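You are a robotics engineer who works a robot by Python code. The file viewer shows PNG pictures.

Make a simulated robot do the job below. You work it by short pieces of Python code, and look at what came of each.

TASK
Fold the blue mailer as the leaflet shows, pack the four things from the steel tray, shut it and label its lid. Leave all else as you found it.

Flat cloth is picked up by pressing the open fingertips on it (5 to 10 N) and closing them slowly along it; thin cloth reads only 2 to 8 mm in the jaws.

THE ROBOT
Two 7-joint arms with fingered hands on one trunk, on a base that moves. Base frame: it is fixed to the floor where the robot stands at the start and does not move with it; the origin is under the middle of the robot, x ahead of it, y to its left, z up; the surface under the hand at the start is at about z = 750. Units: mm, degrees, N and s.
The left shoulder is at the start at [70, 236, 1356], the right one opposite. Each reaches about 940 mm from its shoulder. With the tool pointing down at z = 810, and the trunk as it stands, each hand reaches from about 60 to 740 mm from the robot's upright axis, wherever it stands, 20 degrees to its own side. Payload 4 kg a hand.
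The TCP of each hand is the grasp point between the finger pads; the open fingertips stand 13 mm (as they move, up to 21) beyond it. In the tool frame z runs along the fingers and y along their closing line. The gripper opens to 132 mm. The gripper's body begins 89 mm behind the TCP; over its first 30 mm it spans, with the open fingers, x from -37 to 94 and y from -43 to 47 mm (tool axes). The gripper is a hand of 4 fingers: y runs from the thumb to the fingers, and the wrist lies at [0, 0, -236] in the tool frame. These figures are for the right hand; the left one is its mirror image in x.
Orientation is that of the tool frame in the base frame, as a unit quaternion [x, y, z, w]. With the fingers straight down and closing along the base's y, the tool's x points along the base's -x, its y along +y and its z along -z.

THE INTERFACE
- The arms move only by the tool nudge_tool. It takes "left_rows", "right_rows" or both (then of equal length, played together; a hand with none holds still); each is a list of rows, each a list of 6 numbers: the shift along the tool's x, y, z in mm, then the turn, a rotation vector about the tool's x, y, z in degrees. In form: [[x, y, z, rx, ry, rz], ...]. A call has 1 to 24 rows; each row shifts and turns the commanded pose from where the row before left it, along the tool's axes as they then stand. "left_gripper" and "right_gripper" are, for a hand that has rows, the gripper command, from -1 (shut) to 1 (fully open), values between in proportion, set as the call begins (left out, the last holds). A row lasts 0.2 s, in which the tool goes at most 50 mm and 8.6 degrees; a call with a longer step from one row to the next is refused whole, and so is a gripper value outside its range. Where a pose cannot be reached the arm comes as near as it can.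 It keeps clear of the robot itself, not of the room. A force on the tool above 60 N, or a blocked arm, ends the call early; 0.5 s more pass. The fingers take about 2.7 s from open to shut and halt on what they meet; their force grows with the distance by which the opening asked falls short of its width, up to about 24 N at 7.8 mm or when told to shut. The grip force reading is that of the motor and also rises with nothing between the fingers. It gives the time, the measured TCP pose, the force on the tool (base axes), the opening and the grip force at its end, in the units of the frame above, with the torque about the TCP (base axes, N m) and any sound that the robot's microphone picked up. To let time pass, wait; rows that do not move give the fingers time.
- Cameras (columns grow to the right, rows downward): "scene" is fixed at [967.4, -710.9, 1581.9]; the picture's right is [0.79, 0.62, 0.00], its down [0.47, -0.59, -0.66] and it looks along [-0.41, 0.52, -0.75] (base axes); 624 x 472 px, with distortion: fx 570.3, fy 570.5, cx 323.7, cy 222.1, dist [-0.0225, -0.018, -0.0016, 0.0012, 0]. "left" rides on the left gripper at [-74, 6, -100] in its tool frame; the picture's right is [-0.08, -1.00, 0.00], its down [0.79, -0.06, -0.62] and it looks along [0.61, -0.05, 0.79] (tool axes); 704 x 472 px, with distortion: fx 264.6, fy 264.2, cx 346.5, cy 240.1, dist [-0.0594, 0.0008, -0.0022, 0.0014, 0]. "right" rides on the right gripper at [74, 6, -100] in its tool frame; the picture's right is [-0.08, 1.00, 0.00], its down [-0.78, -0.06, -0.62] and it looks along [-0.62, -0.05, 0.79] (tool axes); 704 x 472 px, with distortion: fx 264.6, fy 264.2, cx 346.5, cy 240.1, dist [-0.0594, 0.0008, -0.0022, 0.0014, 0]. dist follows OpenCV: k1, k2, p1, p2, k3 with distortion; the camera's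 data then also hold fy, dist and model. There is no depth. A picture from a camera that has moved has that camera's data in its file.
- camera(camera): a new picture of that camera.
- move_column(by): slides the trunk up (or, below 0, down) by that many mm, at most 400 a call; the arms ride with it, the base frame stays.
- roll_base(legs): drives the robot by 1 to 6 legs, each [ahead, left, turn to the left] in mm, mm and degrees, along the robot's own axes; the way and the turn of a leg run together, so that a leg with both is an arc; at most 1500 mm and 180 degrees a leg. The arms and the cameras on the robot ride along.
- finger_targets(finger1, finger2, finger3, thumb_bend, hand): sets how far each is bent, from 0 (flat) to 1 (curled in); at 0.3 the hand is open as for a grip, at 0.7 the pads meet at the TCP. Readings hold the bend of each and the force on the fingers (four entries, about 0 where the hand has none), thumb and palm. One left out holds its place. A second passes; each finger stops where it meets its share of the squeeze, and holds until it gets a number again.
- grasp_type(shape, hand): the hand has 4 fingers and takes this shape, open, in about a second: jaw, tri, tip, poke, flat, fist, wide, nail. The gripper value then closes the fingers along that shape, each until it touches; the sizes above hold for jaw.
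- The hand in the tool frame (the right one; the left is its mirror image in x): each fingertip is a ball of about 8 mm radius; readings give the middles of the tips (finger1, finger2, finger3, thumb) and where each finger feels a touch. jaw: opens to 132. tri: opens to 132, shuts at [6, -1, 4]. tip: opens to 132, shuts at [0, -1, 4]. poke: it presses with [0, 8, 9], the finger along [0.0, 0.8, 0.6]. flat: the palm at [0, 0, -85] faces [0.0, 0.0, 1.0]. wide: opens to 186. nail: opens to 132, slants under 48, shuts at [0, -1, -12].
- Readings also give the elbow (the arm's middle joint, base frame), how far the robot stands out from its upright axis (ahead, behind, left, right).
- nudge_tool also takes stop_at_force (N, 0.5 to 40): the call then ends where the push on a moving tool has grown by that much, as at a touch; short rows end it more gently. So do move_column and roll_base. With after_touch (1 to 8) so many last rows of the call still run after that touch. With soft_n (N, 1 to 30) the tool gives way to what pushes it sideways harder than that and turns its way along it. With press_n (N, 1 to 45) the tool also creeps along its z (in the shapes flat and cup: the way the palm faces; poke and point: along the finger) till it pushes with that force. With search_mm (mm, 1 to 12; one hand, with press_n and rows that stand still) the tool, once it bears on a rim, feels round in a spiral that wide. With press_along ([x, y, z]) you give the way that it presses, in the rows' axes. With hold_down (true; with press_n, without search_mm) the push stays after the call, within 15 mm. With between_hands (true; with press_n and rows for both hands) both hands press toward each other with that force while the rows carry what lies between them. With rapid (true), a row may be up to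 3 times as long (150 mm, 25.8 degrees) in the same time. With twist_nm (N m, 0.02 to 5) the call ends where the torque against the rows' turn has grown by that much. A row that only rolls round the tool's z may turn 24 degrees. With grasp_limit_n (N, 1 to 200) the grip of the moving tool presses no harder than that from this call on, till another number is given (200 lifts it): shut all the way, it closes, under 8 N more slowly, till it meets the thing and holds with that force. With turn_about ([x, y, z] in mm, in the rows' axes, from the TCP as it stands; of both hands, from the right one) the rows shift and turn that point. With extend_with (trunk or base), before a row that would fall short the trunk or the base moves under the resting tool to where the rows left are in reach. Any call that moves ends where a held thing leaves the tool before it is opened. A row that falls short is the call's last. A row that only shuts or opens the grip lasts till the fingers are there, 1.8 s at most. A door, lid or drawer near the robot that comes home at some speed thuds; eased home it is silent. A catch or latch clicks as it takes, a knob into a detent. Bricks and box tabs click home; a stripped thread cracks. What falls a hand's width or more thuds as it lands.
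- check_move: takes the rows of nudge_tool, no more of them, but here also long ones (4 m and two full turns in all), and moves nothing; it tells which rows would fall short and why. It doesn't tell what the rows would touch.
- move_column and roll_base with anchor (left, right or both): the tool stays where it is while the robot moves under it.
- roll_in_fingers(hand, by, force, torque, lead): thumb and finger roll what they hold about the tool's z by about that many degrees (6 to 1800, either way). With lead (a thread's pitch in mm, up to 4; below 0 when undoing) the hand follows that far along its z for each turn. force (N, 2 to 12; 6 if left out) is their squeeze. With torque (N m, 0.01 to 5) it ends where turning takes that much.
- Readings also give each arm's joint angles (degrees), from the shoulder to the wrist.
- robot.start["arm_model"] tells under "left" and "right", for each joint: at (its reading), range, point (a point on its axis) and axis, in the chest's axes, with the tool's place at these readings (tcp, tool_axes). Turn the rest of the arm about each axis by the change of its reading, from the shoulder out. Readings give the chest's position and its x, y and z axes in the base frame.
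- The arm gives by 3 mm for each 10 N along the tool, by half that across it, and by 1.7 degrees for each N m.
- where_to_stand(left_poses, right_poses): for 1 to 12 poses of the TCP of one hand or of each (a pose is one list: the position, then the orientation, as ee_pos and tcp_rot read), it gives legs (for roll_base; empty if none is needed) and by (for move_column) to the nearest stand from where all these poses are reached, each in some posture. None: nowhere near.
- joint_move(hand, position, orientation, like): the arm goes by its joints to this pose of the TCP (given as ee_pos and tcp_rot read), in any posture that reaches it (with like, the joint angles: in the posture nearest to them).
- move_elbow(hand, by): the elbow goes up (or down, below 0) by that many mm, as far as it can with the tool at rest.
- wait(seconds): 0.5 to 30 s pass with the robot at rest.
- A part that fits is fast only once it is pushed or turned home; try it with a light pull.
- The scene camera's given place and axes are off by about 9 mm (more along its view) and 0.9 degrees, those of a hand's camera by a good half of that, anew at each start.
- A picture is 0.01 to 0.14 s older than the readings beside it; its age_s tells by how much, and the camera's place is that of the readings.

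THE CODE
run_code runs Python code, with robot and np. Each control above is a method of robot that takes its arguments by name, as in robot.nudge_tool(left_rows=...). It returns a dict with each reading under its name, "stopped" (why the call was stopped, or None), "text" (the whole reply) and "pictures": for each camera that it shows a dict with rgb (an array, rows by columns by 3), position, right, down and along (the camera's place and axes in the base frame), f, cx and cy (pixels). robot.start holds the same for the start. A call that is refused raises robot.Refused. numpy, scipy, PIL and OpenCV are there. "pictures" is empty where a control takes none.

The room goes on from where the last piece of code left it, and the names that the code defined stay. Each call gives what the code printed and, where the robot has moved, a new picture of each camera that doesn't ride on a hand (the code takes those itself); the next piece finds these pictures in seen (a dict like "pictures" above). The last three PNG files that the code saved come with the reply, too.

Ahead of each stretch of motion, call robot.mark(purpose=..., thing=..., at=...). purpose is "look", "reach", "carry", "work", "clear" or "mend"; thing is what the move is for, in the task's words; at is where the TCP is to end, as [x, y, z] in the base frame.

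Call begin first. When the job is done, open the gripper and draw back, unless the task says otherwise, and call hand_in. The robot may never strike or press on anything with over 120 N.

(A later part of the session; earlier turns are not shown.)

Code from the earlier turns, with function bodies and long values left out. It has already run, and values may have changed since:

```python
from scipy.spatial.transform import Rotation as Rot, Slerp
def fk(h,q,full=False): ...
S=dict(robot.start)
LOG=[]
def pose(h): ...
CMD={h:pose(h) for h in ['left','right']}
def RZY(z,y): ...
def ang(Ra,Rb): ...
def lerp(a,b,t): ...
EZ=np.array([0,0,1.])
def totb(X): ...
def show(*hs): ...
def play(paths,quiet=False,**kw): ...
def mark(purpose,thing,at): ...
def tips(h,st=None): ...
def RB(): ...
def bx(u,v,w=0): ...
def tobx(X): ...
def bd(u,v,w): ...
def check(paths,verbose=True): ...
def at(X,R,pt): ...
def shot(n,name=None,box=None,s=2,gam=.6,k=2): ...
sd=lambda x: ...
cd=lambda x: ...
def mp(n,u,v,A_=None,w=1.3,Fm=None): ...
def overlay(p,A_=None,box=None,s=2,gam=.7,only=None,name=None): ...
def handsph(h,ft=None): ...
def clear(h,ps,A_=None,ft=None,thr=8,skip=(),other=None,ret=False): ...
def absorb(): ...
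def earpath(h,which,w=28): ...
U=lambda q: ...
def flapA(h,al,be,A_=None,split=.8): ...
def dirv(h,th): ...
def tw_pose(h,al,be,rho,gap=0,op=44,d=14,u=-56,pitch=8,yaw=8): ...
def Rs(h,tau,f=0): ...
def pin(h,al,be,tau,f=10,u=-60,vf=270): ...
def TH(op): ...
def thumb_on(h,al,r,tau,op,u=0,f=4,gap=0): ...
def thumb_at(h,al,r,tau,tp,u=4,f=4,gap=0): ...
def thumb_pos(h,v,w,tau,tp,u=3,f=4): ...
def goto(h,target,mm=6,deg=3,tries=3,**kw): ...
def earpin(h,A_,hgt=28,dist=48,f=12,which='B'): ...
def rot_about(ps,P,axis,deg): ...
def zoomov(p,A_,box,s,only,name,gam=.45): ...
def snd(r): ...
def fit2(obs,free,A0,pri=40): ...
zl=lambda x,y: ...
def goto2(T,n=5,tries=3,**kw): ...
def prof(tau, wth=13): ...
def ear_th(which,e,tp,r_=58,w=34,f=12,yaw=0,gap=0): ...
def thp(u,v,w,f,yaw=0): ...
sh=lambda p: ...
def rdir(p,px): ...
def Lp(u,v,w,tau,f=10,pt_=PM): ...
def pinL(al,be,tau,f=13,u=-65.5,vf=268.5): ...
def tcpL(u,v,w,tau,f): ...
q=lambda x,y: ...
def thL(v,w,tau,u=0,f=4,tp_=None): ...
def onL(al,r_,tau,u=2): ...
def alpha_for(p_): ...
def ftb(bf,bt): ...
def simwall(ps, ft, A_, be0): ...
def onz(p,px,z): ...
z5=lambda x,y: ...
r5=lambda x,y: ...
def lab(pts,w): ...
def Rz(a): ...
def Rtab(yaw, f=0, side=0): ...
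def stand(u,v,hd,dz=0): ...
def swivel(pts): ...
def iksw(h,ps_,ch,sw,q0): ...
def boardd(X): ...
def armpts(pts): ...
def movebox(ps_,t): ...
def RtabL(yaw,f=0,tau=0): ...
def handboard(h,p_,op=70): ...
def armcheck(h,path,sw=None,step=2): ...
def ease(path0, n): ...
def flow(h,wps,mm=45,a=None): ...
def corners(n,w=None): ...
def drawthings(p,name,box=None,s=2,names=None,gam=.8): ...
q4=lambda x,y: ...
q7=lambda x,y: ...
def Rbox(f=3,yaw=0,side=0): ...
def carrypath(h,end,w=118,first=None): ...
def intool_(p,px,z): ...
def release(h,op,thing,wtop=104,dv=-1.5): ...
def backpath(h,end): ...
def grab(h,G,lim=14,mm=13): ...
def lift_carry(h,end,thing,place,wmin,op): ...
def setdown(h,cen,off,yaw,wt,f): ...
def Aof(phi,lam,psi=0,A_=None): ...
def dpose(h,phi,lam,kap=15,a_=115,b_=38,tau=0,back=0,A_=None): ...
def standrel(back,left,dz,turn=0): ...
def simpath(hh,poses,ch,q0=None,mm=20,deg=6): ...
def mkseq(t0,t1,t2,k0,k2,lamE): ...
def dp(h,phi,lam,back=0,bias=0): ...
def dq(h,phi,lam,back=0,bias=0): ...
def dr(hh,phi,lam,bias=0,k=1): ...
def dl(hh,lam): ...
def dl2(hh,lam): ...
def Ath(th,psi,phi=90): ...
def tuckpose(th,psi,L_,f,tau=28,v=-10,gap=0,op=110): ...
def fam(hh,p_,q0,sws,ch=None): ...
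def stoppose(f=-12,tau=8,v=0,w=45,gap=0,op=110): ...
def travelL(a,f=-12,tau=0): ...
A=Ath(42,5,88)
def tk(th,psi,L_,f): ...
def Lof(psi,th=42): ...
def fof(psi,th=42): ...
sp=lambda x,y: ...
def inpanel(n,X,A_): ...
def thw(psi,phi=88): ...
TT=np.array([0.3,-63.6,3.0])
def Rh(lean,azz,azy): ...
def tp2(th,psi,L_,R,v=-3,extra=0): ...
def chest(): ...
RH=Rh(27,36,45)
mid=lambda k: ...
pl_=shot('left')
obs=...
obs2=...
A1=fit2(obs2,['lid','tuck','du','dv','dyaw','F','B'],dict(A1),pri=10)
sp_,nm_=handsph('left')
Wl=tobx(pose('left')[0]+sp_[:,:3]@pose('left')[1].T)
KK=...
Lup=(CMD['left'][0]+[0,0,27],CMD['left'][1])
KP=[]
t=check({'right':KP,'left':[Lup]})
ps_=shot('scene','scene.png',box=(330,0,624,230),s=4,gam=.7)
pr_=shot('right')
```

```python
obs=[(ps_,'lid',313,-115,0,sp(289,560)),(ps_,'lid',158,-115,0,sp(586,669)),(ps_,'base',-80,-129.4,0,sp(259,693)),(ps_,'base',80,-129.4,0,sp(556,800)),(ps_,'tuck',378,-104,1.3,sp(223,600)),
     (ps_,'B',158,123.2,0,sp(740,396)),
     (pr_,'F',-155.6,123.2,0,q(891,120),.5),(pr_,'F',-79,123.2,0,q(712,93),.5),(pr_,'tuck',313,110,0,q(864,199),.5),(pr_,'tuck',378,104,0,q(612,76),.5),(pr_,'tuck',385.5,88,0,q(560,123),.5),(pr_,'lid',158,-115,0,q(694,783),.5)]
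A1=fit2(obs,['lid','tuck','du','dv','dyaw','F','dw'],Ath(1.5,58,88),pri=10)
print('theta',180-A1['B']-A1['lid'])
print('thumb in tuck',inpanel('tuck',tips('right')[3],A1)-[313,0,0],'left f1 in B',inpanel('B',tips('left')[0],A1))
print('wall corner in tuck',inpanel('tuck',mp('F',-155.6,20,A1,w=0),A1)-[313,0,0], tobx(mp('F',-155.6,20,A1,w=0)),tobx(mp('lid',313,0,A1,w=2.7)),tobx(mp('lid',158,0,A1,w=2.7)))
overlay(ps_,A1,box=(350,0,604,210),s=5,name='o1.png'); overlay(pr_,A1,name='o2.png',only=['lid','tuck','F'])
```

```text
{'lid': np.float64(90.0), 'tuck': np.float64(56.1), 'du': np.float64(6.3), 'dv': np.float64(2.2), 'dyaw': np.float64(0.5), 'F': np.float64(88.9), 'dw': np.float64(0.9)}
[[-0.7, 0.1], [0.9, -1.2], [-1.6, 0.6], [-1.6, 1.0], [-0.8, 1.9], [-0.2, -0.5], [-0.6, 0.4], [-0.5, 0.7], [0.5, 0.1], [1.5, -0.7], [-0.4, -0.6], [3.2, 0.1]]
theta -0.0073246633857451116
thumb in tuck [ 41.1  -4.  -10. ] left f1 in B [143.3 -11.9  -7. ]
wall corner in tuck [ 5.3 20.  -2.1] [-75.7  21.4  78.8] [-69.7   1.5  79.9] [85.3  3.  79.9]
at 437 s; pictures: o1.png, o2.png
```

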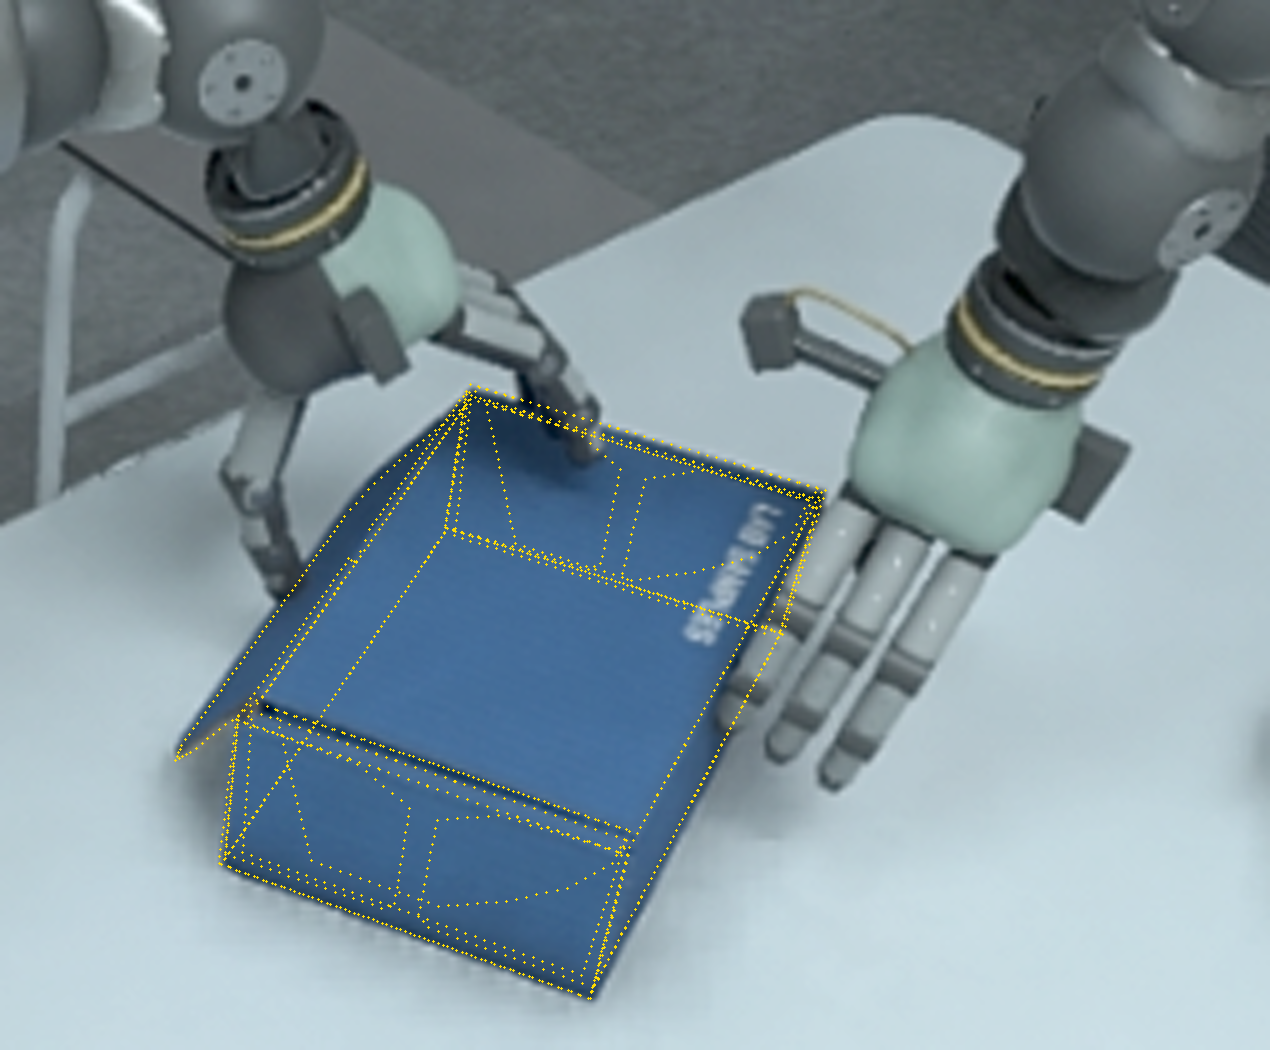

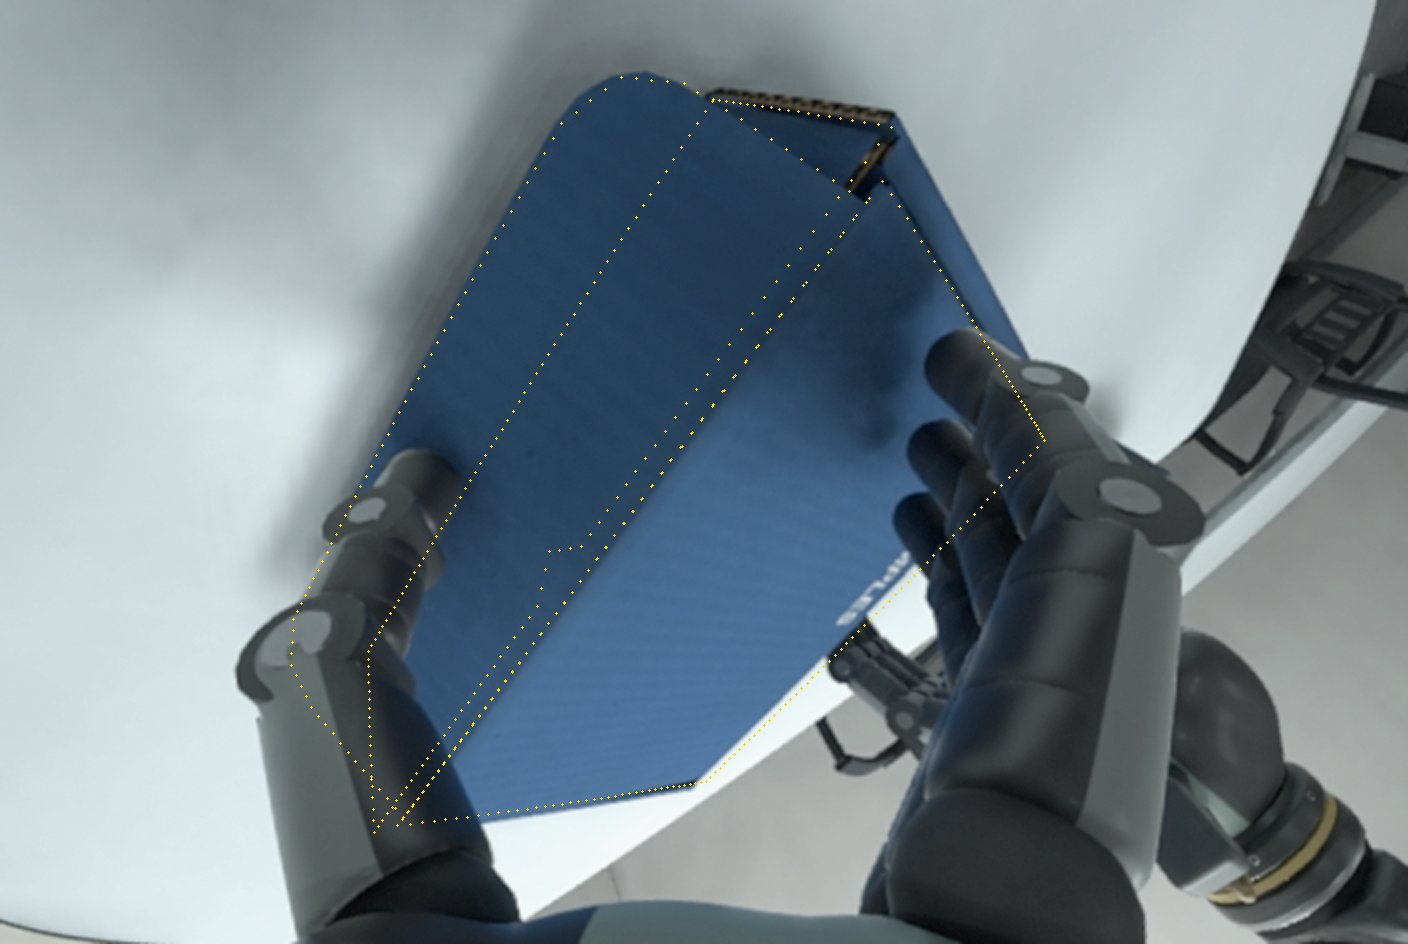

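```python
A.update(du=6.0,dv=2.4,dyaw=0.6,dw=1.3,F=90.0,B=90.0)
KK=[(1.5,65,41.5),(3.5,73,40.5),(7,78,39.5),(12,82.5,38.5)]
KP=[]
for th,psi,L_ in KK:
    P_,nail,Aa=tp2(th,psi,L_,RH,v=-4,extra=-3.5); KP.append(P_)
    print(th,psi,'thumb',tobx(P_[0]+P_[1]@TT).round(0),'nail',nail,clear('right',P_,Aa,thr=16,other=('left',pose('left')),skip=('tuck',)))
print('cmd now',tobx(CMD['right'][0]+CMD['right'][1]@TT))
mark('work','tuck flap of the blue mailer',KP[-1][0])
r=play({'right':flow('right',KP,mm=5)},stop_at_force=7,quiet=True)
def rep():
    print('stopped',S['stopped'],'thumb',tobx(tips('right')[3]),S['right_touch'],S['right_fingertips'][3],'FR',RB().T@np.array(S['right_contact_force']),'FL',RB().T@np.array(S['left_contact_force']),S['right_finger forces'],S['left_finger forces'])
rep()
ps_=shot('scene','scene.png',box=(330,0,624,230),s=4,gam=.7); pr_=shot('right')
```

```text
1.5 65 thumb [-95.  -3.  52.] nail 8.2 F:thtip+12 lid:f1tip+10
3.5 73 thumb [-90.  -3.  56.] nail 7.2 F:thtip+8 lid:f1tip+10
7 78 thumb [-88.  -3.  65.] nail 7.0 F:thtip+5 lid:f1tip+13
12 82.5 thumb [-86.  -3.  80.] nail 7.0 F:thtip+3
cmd now [-97.9  -2.3  53.5]
stopped None thumb [-87.2  -0.7  81. ] [None, None, None, [-6.1, -69.3, 13.6]] [0.1, -63.4, 3.7] FR [-5.5  0.9  2.4] FL [6.2 0.6 0. ] [0.0, 0.0, 0.0, 0.1, 5.1, 0.1] [6.0, 0.0, 0.1, 0.0, 0.0, 0.1]
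at 439 s; pictures: scene, scene.png, right.png
```

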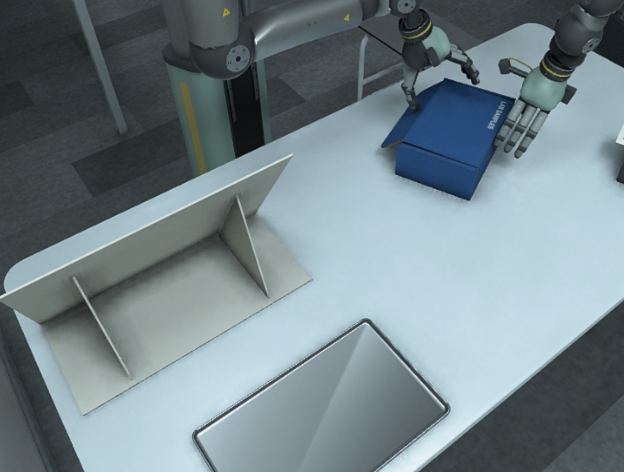

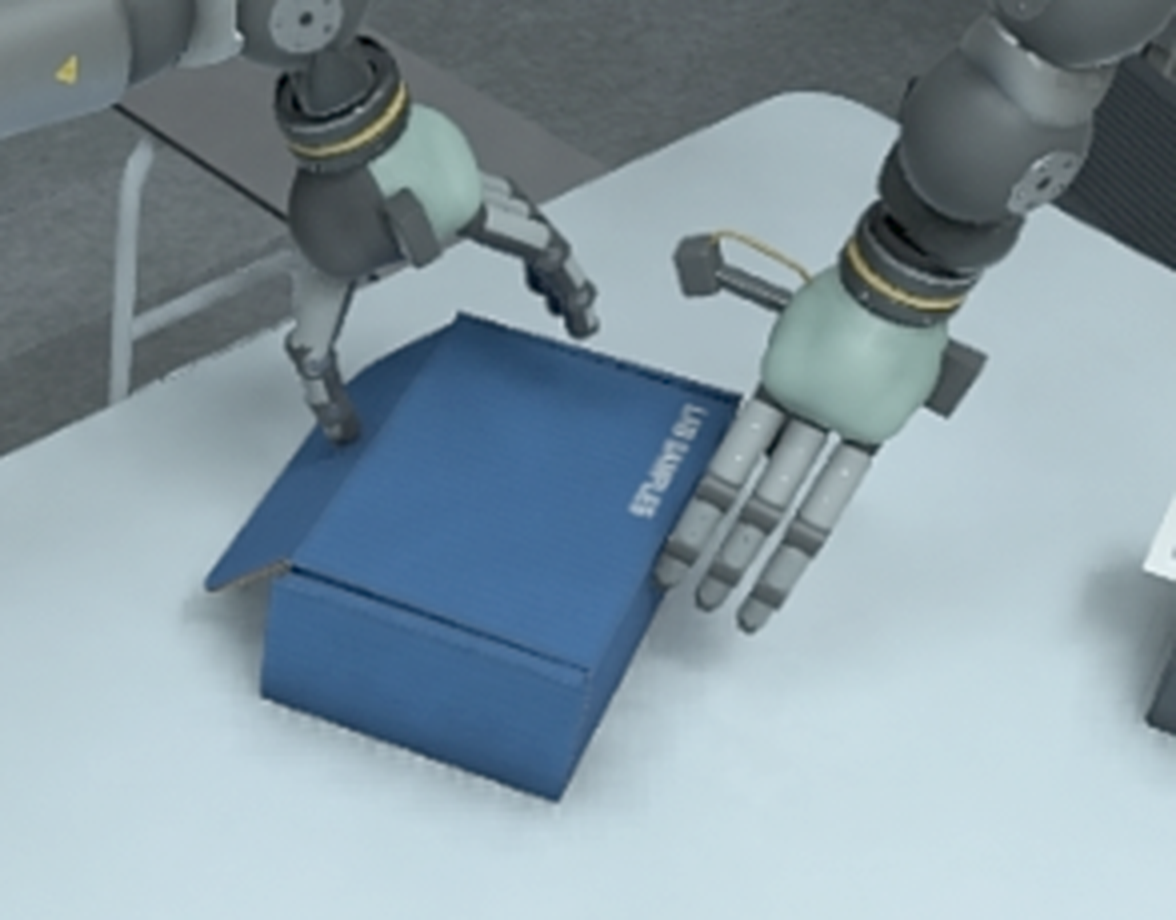

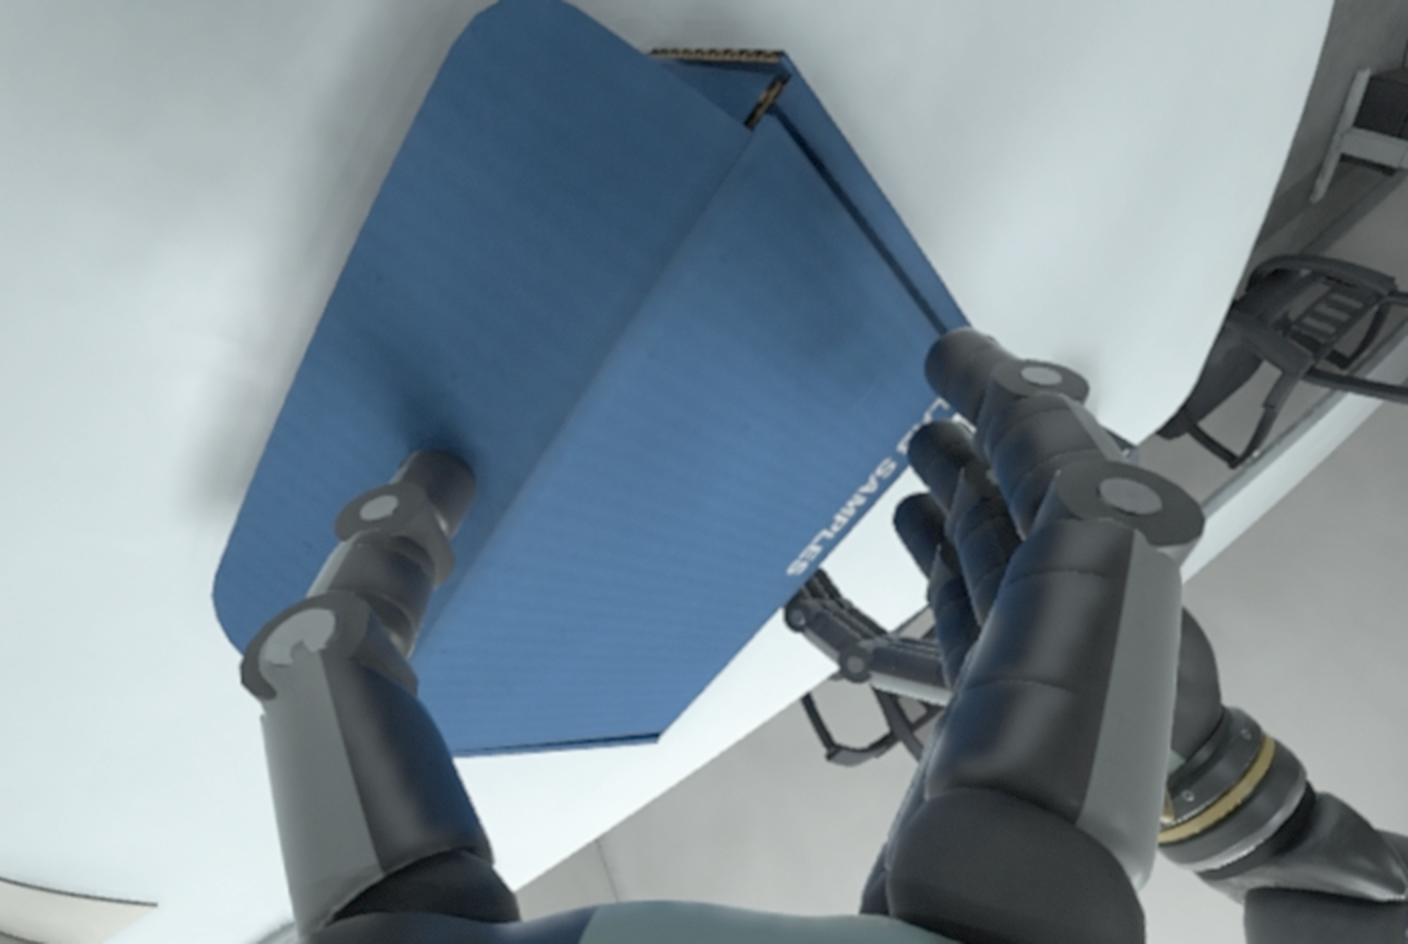

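```python
A.update(du=6.6,dv=2.2,dyaw=0.6,dw=1.3,F=91.0,B=90.0)
print('now',inpanel('tuck',tips('right')[3],Ath(.3,45,88))-[313,0,0])
R2=Rh(29,0,-14); a=CMD['right']; mid=lambda k:lerp(a,(a[0],R2),k)[1]
SL=[(0.3,44,22,mid(.22),0),(0.3,44,34,mid(.5),0),(0.3,44,46,mid(.8),0),(0.3,46,53,R2,-1)]
KK=[(0.8,56,52.5),(1.6,66,51.5),(3,74,50.5),(5,80,49.5),(8.5,83.5,49),(13,87,48.5),(20,93,48),(27,99,47.5),(30,104,47),(29,108,46.5),(24,105,46),(20,101,46)]
SP_=[]; KP=[]
for th,psi,L_,R,ex in SL:
    P_,nail,Aa=tp2(th,psi,L_,R,v=-5,extra=ex); SP_.append(P_)
    print(th,psi,'thumb',tobx(P_[0]+P_[1]@TT).round(0),'nail',nail,clear('right',P_,Aa,thr=16,other=('left',pose('left')),skip=('tuck',)))
for th,psi,L_ in KK:
    P_,nail,Aa=tp2(th,psi,L_,R2,v=-6,extra=-3); KP.append(P_)
    print(th,psi,'thumb',tobx(P_[0]+P_[1]@TT).round(0),'nail',nail,'tip',tobx(mp('tuck',385.5,0,Aa))[[0,2]].round(0),clear('right',P_,Aa,thr=16,other=('left',pose('left')),skip=('tuck',)))
print('cmd now',tobx(CMD['right'][0]+CMD['right'][1]@TT))
t=check({'right':SP_+KP})
q0=np.array(S['right_joint angles']); sw0=swivel(fk('right',q0,True)[2]); print(sw0,totb(np.array(S['right_elbow'])))
for P_ in (SP_[-1],KP[3],KP[8]): fam('right',P_,q0,[sw0-15,sw0,sw0+15])
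```

```text
now [ 13.7  -2.  -10.1]
0.3 44 thumb [-93.  -4.  75.] nail 9.8 F:thtip+10 lid:thtip+13
0.3 44 thumb [-101.   -4.   66.] nail 8.7 
0.3 44 thumb [-110.   -4.   58.] nail 7.8 
0.3 46 thumb [-113.   -4.   51.] nail 7.9 lid:f3tip+13
0.8 56 thumb [-105.   -5.   45.] nail 6.5 tip [-111.   24.] lid:f3tip+6
1.6 66 thumb [-98.  -5.  43.] nail 5.0 tip [-101.   21.] F:thtip+15 lid:f3tip+3
3 74 thumb [-93.  -5.  44.] nail 3.9 tip [-93.  21.] F:thtip+9 lid:f3tip+3
5 80 thumb [-89.  -5.  49.] nail 3.2 tip [-88.  25.] F:thtip+5 lid:f3tip+6
8.5 83.5 thumb [-87.  -5.  59.] nail 3.2 tip [-87.  35.] F:thtip+4 lid:f3tip+11
13 87 thumb [-86.  -5.  72.] nail 3.3 tip [-85.  47.] F:thtip+3
20 93 thumb [-81.  -5.  91.] nail 3.5 tip [-81.  65.] F:thtip+4
27 99 thumb [-74.  -5. 109.] nail 3.7 tip [-75.  83.] 
30 104 thumb [-69.  -5. 116.] nail 3.3 tip [-69.  89.] 
29 108 thumb [-66.  -5. 113.] nail 2.4 tip [-64.  86.] 
24 105 thumb [-70.  -5. 100.] nail 2.0 tip [-67.  73.] F:thtip+10
20 101 thumb [-74.  -5.  90.] nail 2.0 tip [-71.  63.] F:thtip+1
cmd now [-85.9  -2.6  79.9]
16 rows: every row is in reach
right fingertips at the last pose, as now bent (base frame): [[621.0, 169.0, 899.0], [619.0, 146.0, 896.0], [618.0, 123.0, 893.0], [508.0, 162.0, 839.0]]
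2.7462592442918794 [ 110.9 -177.7  337.5]
    sw-12 e0.0 m13 c208 [ -6.  -4. -70.  86.  71. -54.  16.] [  54. -151.  342.]
    sw3 e0.0 m11 c162 [  3.  -0. -81.  85.  73. -63.  26.] [ 107. -151.  340.]
    sw18 e0.0 m13 c120 [ 12.   3. -93.  86.  71. -72.  40.] [ 159. -147.  345.]
    sw-12 e0.0 m17 c206 [ -5.  -5. -66.  84.  67. -54.  16.] [  58. -142.  343.]
    sw3 e0.0 m16 c160 [  4.  -1. -77.  84.  68. -63.  27.] [ 109. -148.  340.]
    sw18 e0.0 m21 c118 [ 12.   3. -88.  85.  63. -72.  43.] [ 162. -149.  346.]
    sw-12 e0.0 m0 c212 [ -2.  -9. -65.  92.  84. -57.  -5.] [  61. -115.  348.]
    sw-6 e0.7 m0 c191 [  1.  -7. -69.  91.  84. -61.  -0.] [  82. -120.  345.]
    sw30 e1.2 m0 c102 [ 23.   2. -95.  91.  84. -84.  28.] [ 212. -117.  365.]
at 439 s; pictures: scene
```

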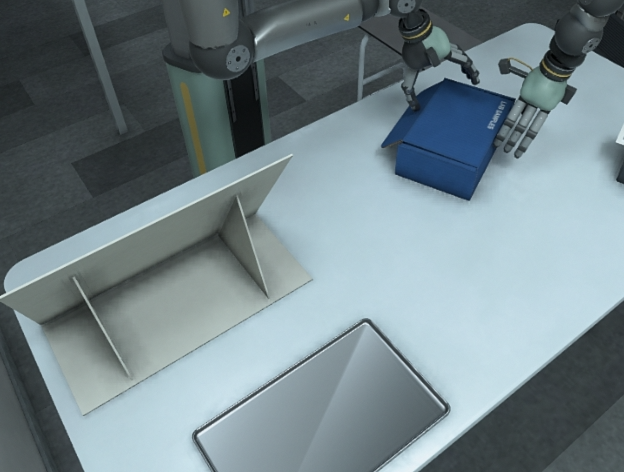

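```python
for lean,azz,azy in [(31,4,-14),(28,10,-14),(24,12,-14),(24,22,-14),(20,25,-14),(20,35,-14)]:
    R_=Rh(lean,azz,azy); print(lean,azz,azy)
    for th,psi,L_ in [(2,68,50),(13,87,48),(30,104,47)]:
        P_,nail,Aa=tp2(th,psi,L_,R_,v=-6,extra=-3)
        print('  ',th,nail,clear('right',P_,Aa,thr=20,other=('left',pose('left')),skip=('tuck','F')),end=''); fam('right',P_,q0,[sw0])
```

```text
31 4 -14
   2 5.0 lid:f3tip+5    sw3 e0.0 m19 c158 [  2.   2. -78.  86.  65. -59.  33.] [ 108. -166.  338.]
   13 3.6 lid:f3tip+19    sw3 e0.0 m13 c158 [  3.   1. -77.  89.  71. -62.  24.] [ 109. -157.  339.]
   30 3.6     sw2 e0.0 m0 c161 [  5.  -2. -76.  94.  84. -64.   8.] [ 112. -136.  342.]
28 10 -14
   2 4.2 lid:f3tip-3    sw3 e0.0 m27 c155 [  1.   4. -73.  89.  55. -61.  37.] [ 108. -180.  338.]
   13 2.8 lid:f3tip+11    sw3 e0.0 m22 c156 [  2.   3. -73.  92.  62. -64.  29.] [ 110. -172.  338.]
   30 2.8     sw3 e0.0 m8 c155 [  4.  -0. -72.  96.  76. -68.  13.] [ 115. -149.  340.]
24 12 -14
   2 3.4 lid:f3tip-7    sw3 e0.0 m27 c154 [  1.   4. -70.  89.  49. -65.  39.] [ 109. -178.  338.]
   13 2.0 lid:f3tip+5    sw3 e0.0 m25 c155 [  2.   2. -69.  92.  57. -69.  30.] [ 111. -169.  338.]
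   30 2.0     sw3 e0.0 m10 c155 [  5.  -1. -69.  95.  74. -73.  12.] [ 118. -142.  341.]
24 22 -14
   2 2.9 lid:f3D-8    sw3 e0.0 m30 c151 [ -1.   7. -65.  92.  36. -64.  47.] [ 107. -199.  338.]
   13 1.6 lid:f3tip-1    sw3 e0.0 m29 c152 [ -1.   6. -64.  96.  41. -68.  41.] [ 108. -193.  337.]
   30 1.6     sw3 e0.0 m26 c152 [  1.   3. -64. 100.  55. -73.  26.] [ 113. -173.  338.]
20 25 -14
   2 2.1 lid:f3D-9    sw3 e0.0 m28 c150 [ -1.   5. -61.  92.  28. -68.  50.] [ 108. -192.  337.]
   13 0.8 lid:f3tip-7    sw3 e0.0 m28 c151 [ -0.   5. -61.  95.  34. -72.  44.] [ 110. -186.  338.]
   30 0.8     sw3 e0.0 m25 c151 [  2.   2. -62.  99.  50. -78.  28.] [ 116. -165.  339.]
20 35 -14
   2 1.6 lid:f3D-10    sw3 e0.0 m30 c147 [ -2.   7. -56.  93.  15. -67.  58.] [ 106. -202.  338.]
   13 0.3 lid:f3D-7    sw3 e0.0 m29 c148 [ -2.   6. -55.  97.  17. -71.  55.] [ 107. -199.  337.]
   30 0.3 lid:f3tip+16    sw3 e0.0 m27 c149 [ -1.   4. -54. 102.  24. -78.  47.] [ 111. -187.  338.]
at 439 s; pictures: none, as the robot has not moved
```

```python
R2=Rh(31,4,-14); R3=Rh(26,18,-14); a=CMD['right']; mid=lambda k:lerp(a,(a[0],R2),k)[1]
Rth=lambda th:lerp((a[0],R2),(a[0],R3),float(np.clip((th-7)/21,0,1)))[1]
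SL=[(0.3,44,22,mid(.22),0),(0.3,44,34,mid(.5),0),(0.3,44,46,mid(.8),0),(0.3,46,52,R2,-1)]
KK=[(0.8,56,51.5),(1.6,66,50.5),(3,74,49.5),(5,80,48.5),(8.5,83.5,48),(13,87,47)]
SP_=[tp2(th,psi,L_,R,v=-5,extra=ex)[0] for th,psi,L_,R,ex in SL]
KP=[tp2(th,psi,L_,Rth(th),v=-6,extra=-3)[0] for th,psi,L_ in KK]
p1=flow('right',SP_,mm=20); t=check({'right':p1+KP})
if t.startswith('every'):
    mark('mend','tuck flap of the blue mailer',SP_[-1][0])
    r=play({'right':p1},quiet=True); rep(); e=tobx(pose('right')[0])-tobx(CMD['right'][0]); print('err',e)
    if not r['stopped'] and np.abs(e).max()<6:
        mark('work','tuck flap of the blue mailer',KP[-1][0])
        r=play({'right':flow('right',KP[:4],mm=5)},stop_at_force=14,quiet=True); rep()
        d=np.array(S['right_touch'][3] or [0,-99,0])-np.array(S['right_fingertips'][3]); print('touch',d)
        if not r['stopped'] and d[1]>2.5:
            r=play({'right':flow('right',KP[4:],mm=5)},stop_at_force=9,quiet=True); rep()
ps_=shot('scene','scene.png',box=(330,0,624,230),s=4,gam=.7); pr_=shot('right')
```

```text
16 rows: every row is in reach
right fingertips at the last pose, as now bent (base frame): [[611.0, 163.0, 881.0], [609.0, 140.0, 877.0], [608.0, 118.0, 872.0], [498.0, 161.0, 822.0]]
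stopped None thumb [-113.8   -2.2   51.9] [None, None, None, [0.4, -64.4, 10.5]] [-0.1, -66.2, 3.3] FR [-1.3  0.1  3.6] FL [0.9 0.1 0. ] [0.0, 0.0, 0.0, 0.0, 3.8, 0.0] [2.7, 0.0, 0.0, 0.1, 0.1, 0.0]
err [0.8 1.1 1.3]
stopped None thumb [-98.6  -1.5  47.6] [None, None, None, [1.6, -66.2, 8.7]] [0.7, -70.0, 2.6] FR [-10.4   0.6   0.1] FL [ 9.3 -1.2 -0.8] [0.1, 0.0, 0.0, 0.0, 9.0, 0.0] [9.0, 0.1, 0.0, 0.0, 0.0, 0.0]
touch [0.9 3.8 6.1]
stopped None thumb [-84.9  -4.2  72.9] [None, None, None, [0.4, -58.3, 11.6]] [-0.1, -61.0, 5.8] FR [-6.7  0.   2.5] FL [ 7.4  0.2 -0.5] [0.0, 0.0, 0.0, 0.0, 6.7, 0.1] [7.8, 0.0, 0.0, 0.1, 0.0, 0.0]
at 445 s; pictures: scene, scene.png, right.png
```

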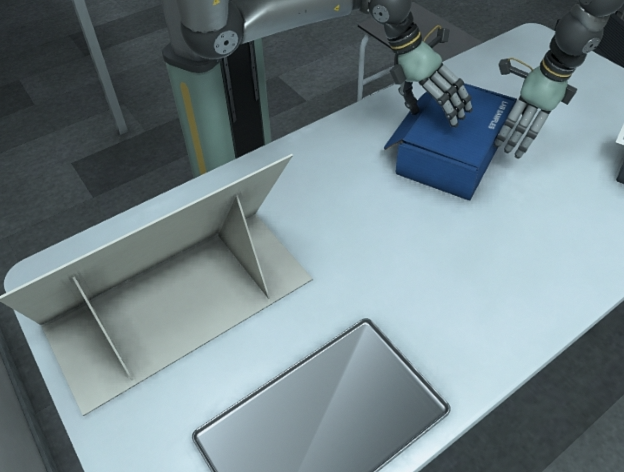

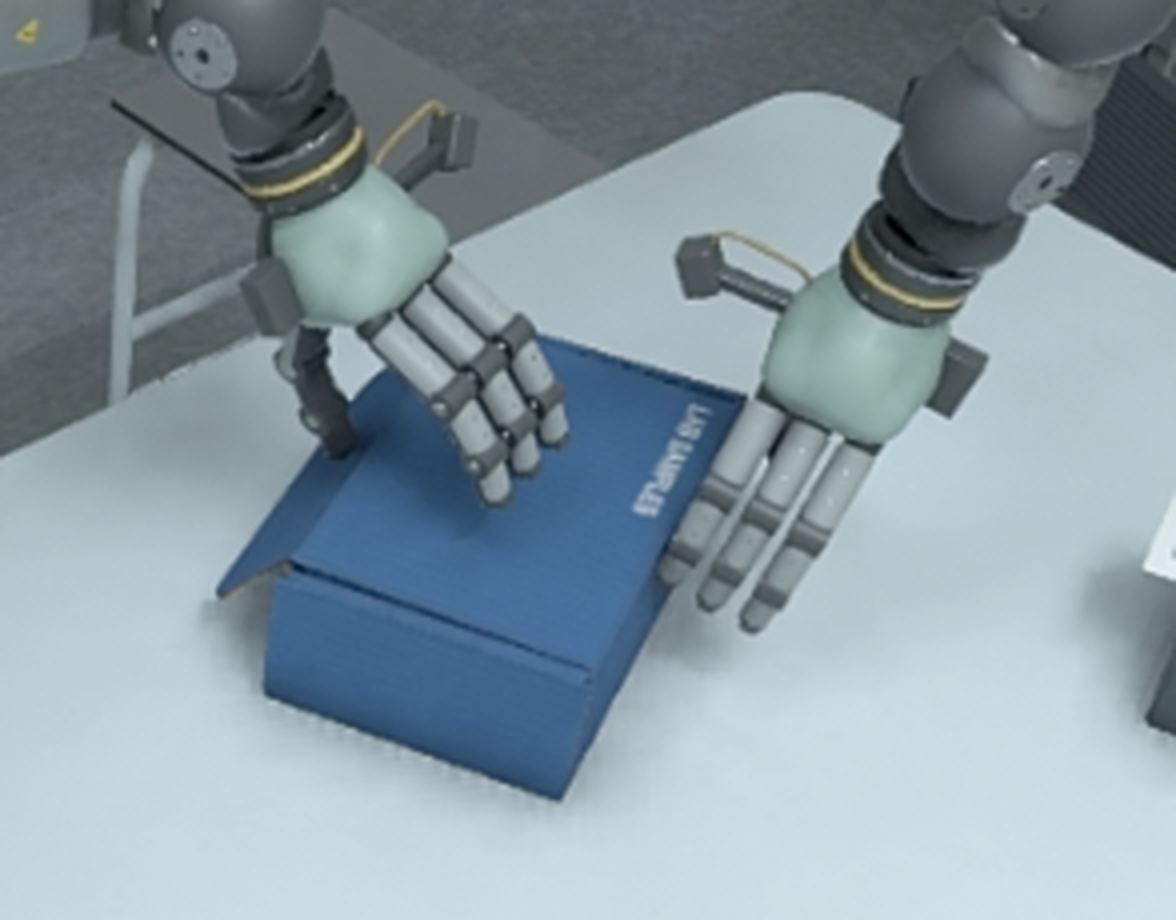

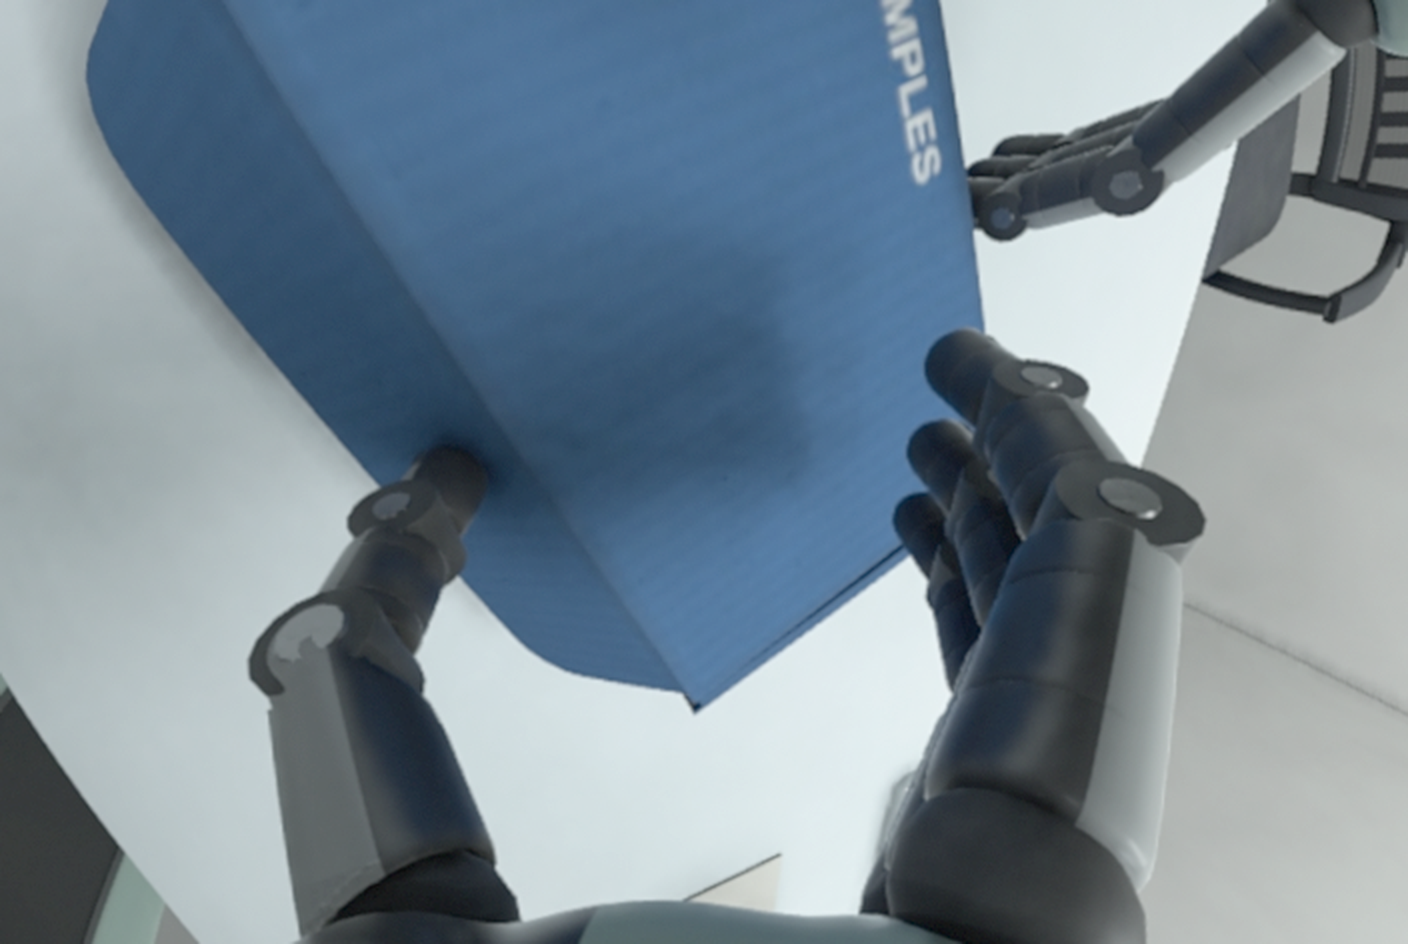

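```python
rows=[]
for s in LOG:
    for hh in ('left','right'):
        if hh+'_fingertips' in s and max(s[hh+'_finger forces'])<.6:
            ft=np.array(s[hh+'_fingertips']); 
            if abs(ft[0,1]-ft[2,1])<2: rows.append([s[hh+'_grip_width'],ft[3,1],ft[3,2],ft[1,1],ft[1,2]])
rows=np.array(sorted(rows)); 
for lo in range(0,140,10):
    k=(rows[:,0]>=lo)&(rows[:,0]<lo+10)
    if k.any(): print(k.sum(),rows[k].mean(0).round(1),rows[k].std(0).round(1))
obs=[(ps_,'lid',313,-115,0,sp(293,560)),(ps_,'lid',158,-115,0,sp(591,669)),(ps_,'base',-80,-129.4,0,sp(264,694)),(ps_,'base',80,-129.4,0,sp(561,800)),(ps_,'tuck',378,-104,1.3,sp(219,595)),
     (ps_,'B',158,123.2,0,sp(746,397)),(pr_,'tuck',313,-110,0,q(683,692),.5),(pr_,'tuck',378,-104,0,q(540,660),.3),(pr_,'tuck',378,104,0,q(87,75),.3)]
A1=fit2(obs,['lid','tuck','du','dv','dyaw'],Ath(.5,53,88),pri=10)
print('thumb in tuck',inpanel('tuck',tips('right')[3],A1)-[313,0,0],'left',tobx(tips('left')),inpanel('B',tips('left')[0],A1),'cmd',tobx(CMD['left'][0]+CMD['left'][1]@np.array(S['left_fingertips'][0])))
print(RB().T@CMD['left'][1])
```

```text
2 [ 14.2 -16.2   3.2  15.    4.3] [0.3 0.6 0.4 0.1 0. ]
1 [ 29.7 -28.5   4.3  20.1   6.3] [0. 0. 0. 0. 0.]
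11 [ 38.5 -29.2 -11.4  26.7  -9.8] [0.3 0.3 5.  0.4 4.8]
17 [ 43.  -30.9   3.4  28.5   5.1] [1.7 1.5 0.4 2.  0.7]
57 [ 53.3 -33.8   3.6  36.3   5.4] [2.5 7.5 0.4 5.3 0.5]
3 [ 64.3 -40.1   0.8  39.9   4. ] [0.7 2.2 3.  1.1 2.2]
1 [ 70.  -44.9   4.2  43.    5.3] [0. 0. 0. 0. 0.]
8 [ 86.1 -52.8   3.6  51.9   4.6] [3.6 3.  0.5 2.6 0.3]
2 [107.6 -64.4   4.2  62.    5.9] [1.9 1.1 0.2 1.2 0.6]
3 [110.3 -64.2   3.7  62.4   5.6] [0. 0. 0. 0. 0.]
32 [131.6 -76.5   3.6  73.8   5.2] [0.5 3.7 2.5 0.6 0.6]
{'lid': np.float64(89.4), 'tuck': np.float64(50.6), 'du': np.float64(10.9), 'dv': np.float64(4.6), 'dyaw': np.float64(-0.3)}
[[0.5, -1.3], [1.4, -1.2], [-1.0, -0.4], [-1.3, 1.0], [0.2, -0.6], [1.4, -0.3], [-0.3, -0.4], [0.1, -0.4], [0.4, 1.8]]
thumb in tuck [20.6 -9.3 -7.1] left [[ 97.7  -8.9  66. ]
 [119.5  -9.1  60.7]
 [142.7  -8.5  55.7]
 [118.1 117.5  62.4]] [142.3 -13.   -6.5] cmd [91.3 -7.4 63.6]
[[ 1.   0.  -0.2]
 [ 0.  -1.   0. ]
 [-0.2 -0.  -1. ]]
at 445 s; pictures: none, as the robot has not moved
```

```python
def RU(f,tau=32):
    z=np.array([cd(tau)*sd(f),sd(tau),-cd(tau)*cd(f)]); y=np.array([-sd(tau)*sd(f),cd(tau),sd(tau)*cd(f)]); return RZY(bd(*z),bd(*y))
THo=lambda op:np.array([0,-op/2-9.5,3.7]); F3=lambda op:np.array([-23,op/2+7.5,5.2])
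FT=lambda op,m=1:[[m*23,op/2+7.5,5.2],[0,op/2+7.5,5.2],[-m*23,op/2+7.5,5.2],THo(op).tolist()]
OP=46; VT=18
def hook(th,psi,f,hh_=8,push=0,tau=32):
    Aa=Ath(th,psi,88); E=tobx(mp('tuck',385.5,0,Aa,w=.7)); c=E+(push-10)*np.array([cd(f),0,sd(f)])+hh_*np.array([sd(f),0,-cd(f)]); c[1]=VT
    return at(bx(*c),RU(f,tau),THo(OP)),Aa
A.update(du=8.5,dv=4,dyaw=0,dw=1.3,F=87,B=90.0)
# left: two-point stop
l=CMD['left']; RL=Rot.from_rotvec(np.radians(11.3)*EZ).as_matrix()@l[1]
LS=at(bx(91.5,-8,63),RL,FT(92,-1)[0]); print('left tips',tobx(LS[0]+np.array(FT(92,-1))@RL.T).round(1)); print(clear('left',LS,Ath(35,80,88),ft=FT(92,-1),thr=20))
HP=[]
for th,psi,f in [(.3,36,14),(4,46,14),(10,57,14),(17,68,14),(24,79,13),(30,87,11),(32,92,8),(32,96,5)]:
    P_,Aa=hook(th,psi,f); HP.append(P_)
    print(th,psi,f,'thumb',tobx(P_[0]+P_[1]@THo(OP)).round(0),'edge',tobx(mp('tuck',385.5,0,Aa))[[0,2]].round(0),'f3 in tuck',(inpanel('tuck',P_[0]+P_[1]@F3(OP),Aa)-[313,0,0]).round(1),clear('right',P_,Aa,ft=FT(OP),thr=14,other=('left',LS,FT(92,-1))))
t=check({'right':HP,'left':[LS]})
q0=np.array([-5,9,-60,92,10,-67,-50.])
for P_ in (HP[0],HP[-1]): fam('right',P_,q0,[-10,3,18])
```

```text
left tips [[ 91.5  -8.   63. ]
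 [113.5  -3.5  58.2]
 [135.6   1.   53.4]
 [ 92.1 103.4  59.9]]
B:thtip-7 lid:thD-3 eBL:thD+10 dL:thD+4 oL:thD+12 sL:thD+7 iL:thD+7
0.3 36 14 thumb [-135.   18.   31.] edge [-126.   40.] f3 in tuck [ 51.5  68.2 -16.9] tuck:thD-1
4 46 14 thumb [-129.   18.   34.] edge [-121.   44.] f3 in tuck [ 49.7  68.2 -14.5] tuck:thD-1
10 57 14 thumb [-123.   18.   46.] edge [-115.   56.] f3 in tuck [ 48.5  68.2 -12.4] tuck:thD-1
17 68 14 thumb [-115.   18.   61.] edge [-106.   71.] f3 in tuck [ 47.6  68.2 -10.7] tuck:thD-1
24 79 13 thumb [-104.   18.   76.] edge [-96.  85.] f3 in tuck [46.7 68.2 -8.5] tuck:thD-1
30 87 11 thumb [-95.  18.  89.] edge [-86.  98.] f3 in tuck [46.1 68.2 -6.7] F:thtip+11 tuck:thD-1
32 92 8 thumb [-90.  18.  92.] edge [-80. 101.] f3 in tuck [45.5 68.2 -3.9] F:thtip+8 tuck:f3tip-4
32 96 5 thumb [-86.  18.  90.] edge [-76.  99.] f3 in tuck [45.1 68.2 -0.6] F:thtip+4 tuck:f3tip-7
8 rows: every row is in reach
left fingertips at the last pose, as now bent (base frame): [[674.0, 178.0, 815.0], [695.0, 185.0, 810.0], [716.0, 194.0, 804.0], [650.0, 304.0, 811.0]]
right fingertips at the last pose, as now bent (base frame): [[452.0, 260.0, 887.0], [475.0, 263.0, 889.0], [497.0, 267.0, 891.0], [498.0, 160.0, 824.0]]
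    sw-10 e0.0 m31 c183 [-13.   8. -52.  94.  -6. -45. -37.] [  51. -242.  343.]
    sw3 e0.0 m36 c150 [ -5.  13. -62.  94.  -6. -45. -24.] [ 104. -248.  341.]
    sw18 e0.0 m40 c112 [  6.  17. -75.  94.  -5. -44.  -9.] [ 165. -242.  348.]
    sw-10 e0.0 m22 c185 [-10.  -1. -34.  97. -39. -62. -20.] [  54. -186.  340.]
    sw3 e0.0 m28 c149 [ -3.   5. -42.  97. -42. -57.  -5.] [ 106. -201.  337.]
    sw18 e0.0 m35 c106 [  6.  12. -54.  97. -42. -52.   9.] [ 166. -209.  345.]
at 445 s; pictures: scene
```

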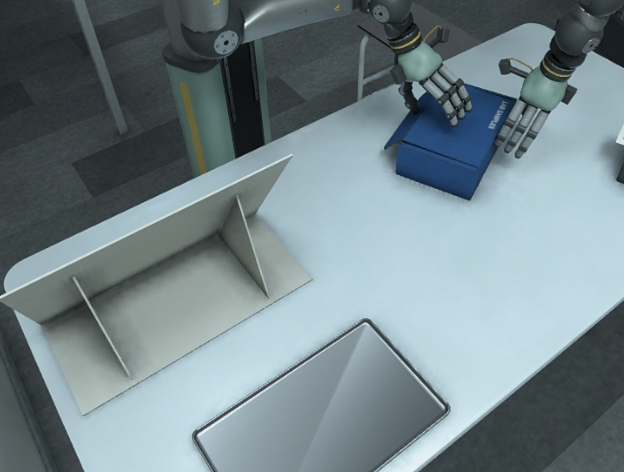

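```python
a=CMD['right']; c0=tobx(a[0]+a[1]@THo(110)); print(c0)
from scipy.interpolate import PchipInterpolator
N=16; RE=RU(14)
cs=PchipInterpolator([0,.2,.45,.68,.85,1],np.array([c0,[-103,0,89],[-124,6,81],[-141,13,60],[-145,17,42],[-143,18,31]]))
Arest=dict(Ath(.3,33,88),du=5); pth=[]; Rm=Rh(33,35,38)
sl=Slerp([0,.5,1],Rot.from_matrix([a[1],Rm,RE]))
for i in range(1,N+1):
    t_=i/N; s_=.6*t_+.4*(1-np.cos(np.pi*t_))/2; op=max(OP,110-43*max(0,.2*i-.05))
    P_=at(bx(*cs(t_)),sl(s_).as_matrix(),THo(op)); pth.append(P_)
    print(i,round(op),cs(t_).round(0),round(ang(pth[-2][1] if i>1 else a[1],P_[1]),1),clear('right',P_,Arest,ft=FT(op),thr=12,other=('left',LS,FT(92,-1))))
l=CMD['left']; lp=[]
for i in range(1,N+1):
    k=float(np.clip((i-1)/6,0,1)); k=(1-np.cos(np.pi*k))/2; op=max(92,110-43*max(0,.2*i-.05))
    R_=lerp(l,LS,k)[1]; lp.append(at(bx(91.4,-7.6,63.4),R_,FT(op,-1)[0]))
print(np.linalg.norm(lp[0][0]-l[0]))
t=check({'right':pth,'left':lp})
if t.startswith('every'):
    mark('mend','tuck flap of the blue mailer',pth[-1][0])
    r=play({'right':pth,'left':lp},right_gripper=OP/66-1,left_gripper=92/66-1,quiet=True); rep(); show()
ps_=shot('scene','scene.png',box=(330,0,624,230),s=4,gam=.7); pr_=shot('right')
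```

```text
[-85.9  -4.7  72.3]
1 104 [-91.  -3.  80.] 4.4 F:thtip+2 lid:thtip+9 tuck:thtip-2
2 95 [-97.  -2.  86.] 5.2 F:thtip+9 tuck:thtip+6
3 86 [-102.   -0.   89.] 6.0 tuck:thtip+11
4 78 [-107.    1.   89.] 6.7 
5 69 [-113.    3.   87.] 7.2 
6 61 [-118.    4.   84.] 7.7 
7 52 [-123.    6.   82.] 8.0 
8 46 [-128.    7.   78.] 8.2 
9 46 [-134.    9.   72.] 8.1 
10 46 [-138.   11.   66.] 8.0 tuck:thtip+11
11 46 [-141.   13.   59.] 7.7 tuck:thtip+7
12 46 [-143.   15.   52.] 7.2 tuck:thtip+3
13 46 [-145.   16.   46.] 6.6 tuck:thtip+2
14 46 [-145.   17.   40.] 6.0 tuck:thtip+2
15 46 [-144.   18.   35.] 5.2 tuck:thD+3
16 46 [-143.   18.   31.] 4.4 tuck:thD+2
2.6035516555543032
16 rows: every row is in reach
left fingertips at the last pose, as now bent (base frame): [[674.0, 178.0, 815.0], [695.0, 185.0, 810.0], [716.0, 194.0, 805.0], [650.0, 304.0, 812.0]]
right fingertips at the last pose, as now bent (base frame): [[388.0, 249.0, 823.0], [410.0, 253.0, 828.0], [432.0, 257.0, 834.0], [443.0, 152.0, 765.0]]
stopped None thumb [-143.3   18.9   30.8] [None, None, [-27.8, 31.4, 15.3], None] [0.2, -33.3, 3.8] FR [-0.5 -0.   1.1] FL [-0.7 -0.6 -0.1] [0.0, 0.0, 1.3, 0.0, 0.0, 0.0] [0.1, 0.0, 0.0, 0.0, 0.2, 0.1]
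left tb [325.2 338.2  66.5] dcmd [1.5 0.7 2.7] 0.3 F [-0.4 -0.8 -0.1] w 91.4 ff [0.1, 0.0, 0.0, 0.0, 0.2, 0.1] q [  63.   16. -102.   53.  -67.   -0.   49.]
right tb [ 95.4 230.9  51.1] dcmd [-0.8  1.3  0.3] 0.2 F [-0.5 -0.2  1.1] w 45.8 ff [0.0, 0.0, 1.3, 0.0, 0.0, 0.0] q [  6.  17. -77.  94.  -2. -44. -10.]
stopped None t 449.8
at 450 s; pictures: scene, scene.png, right.png
```

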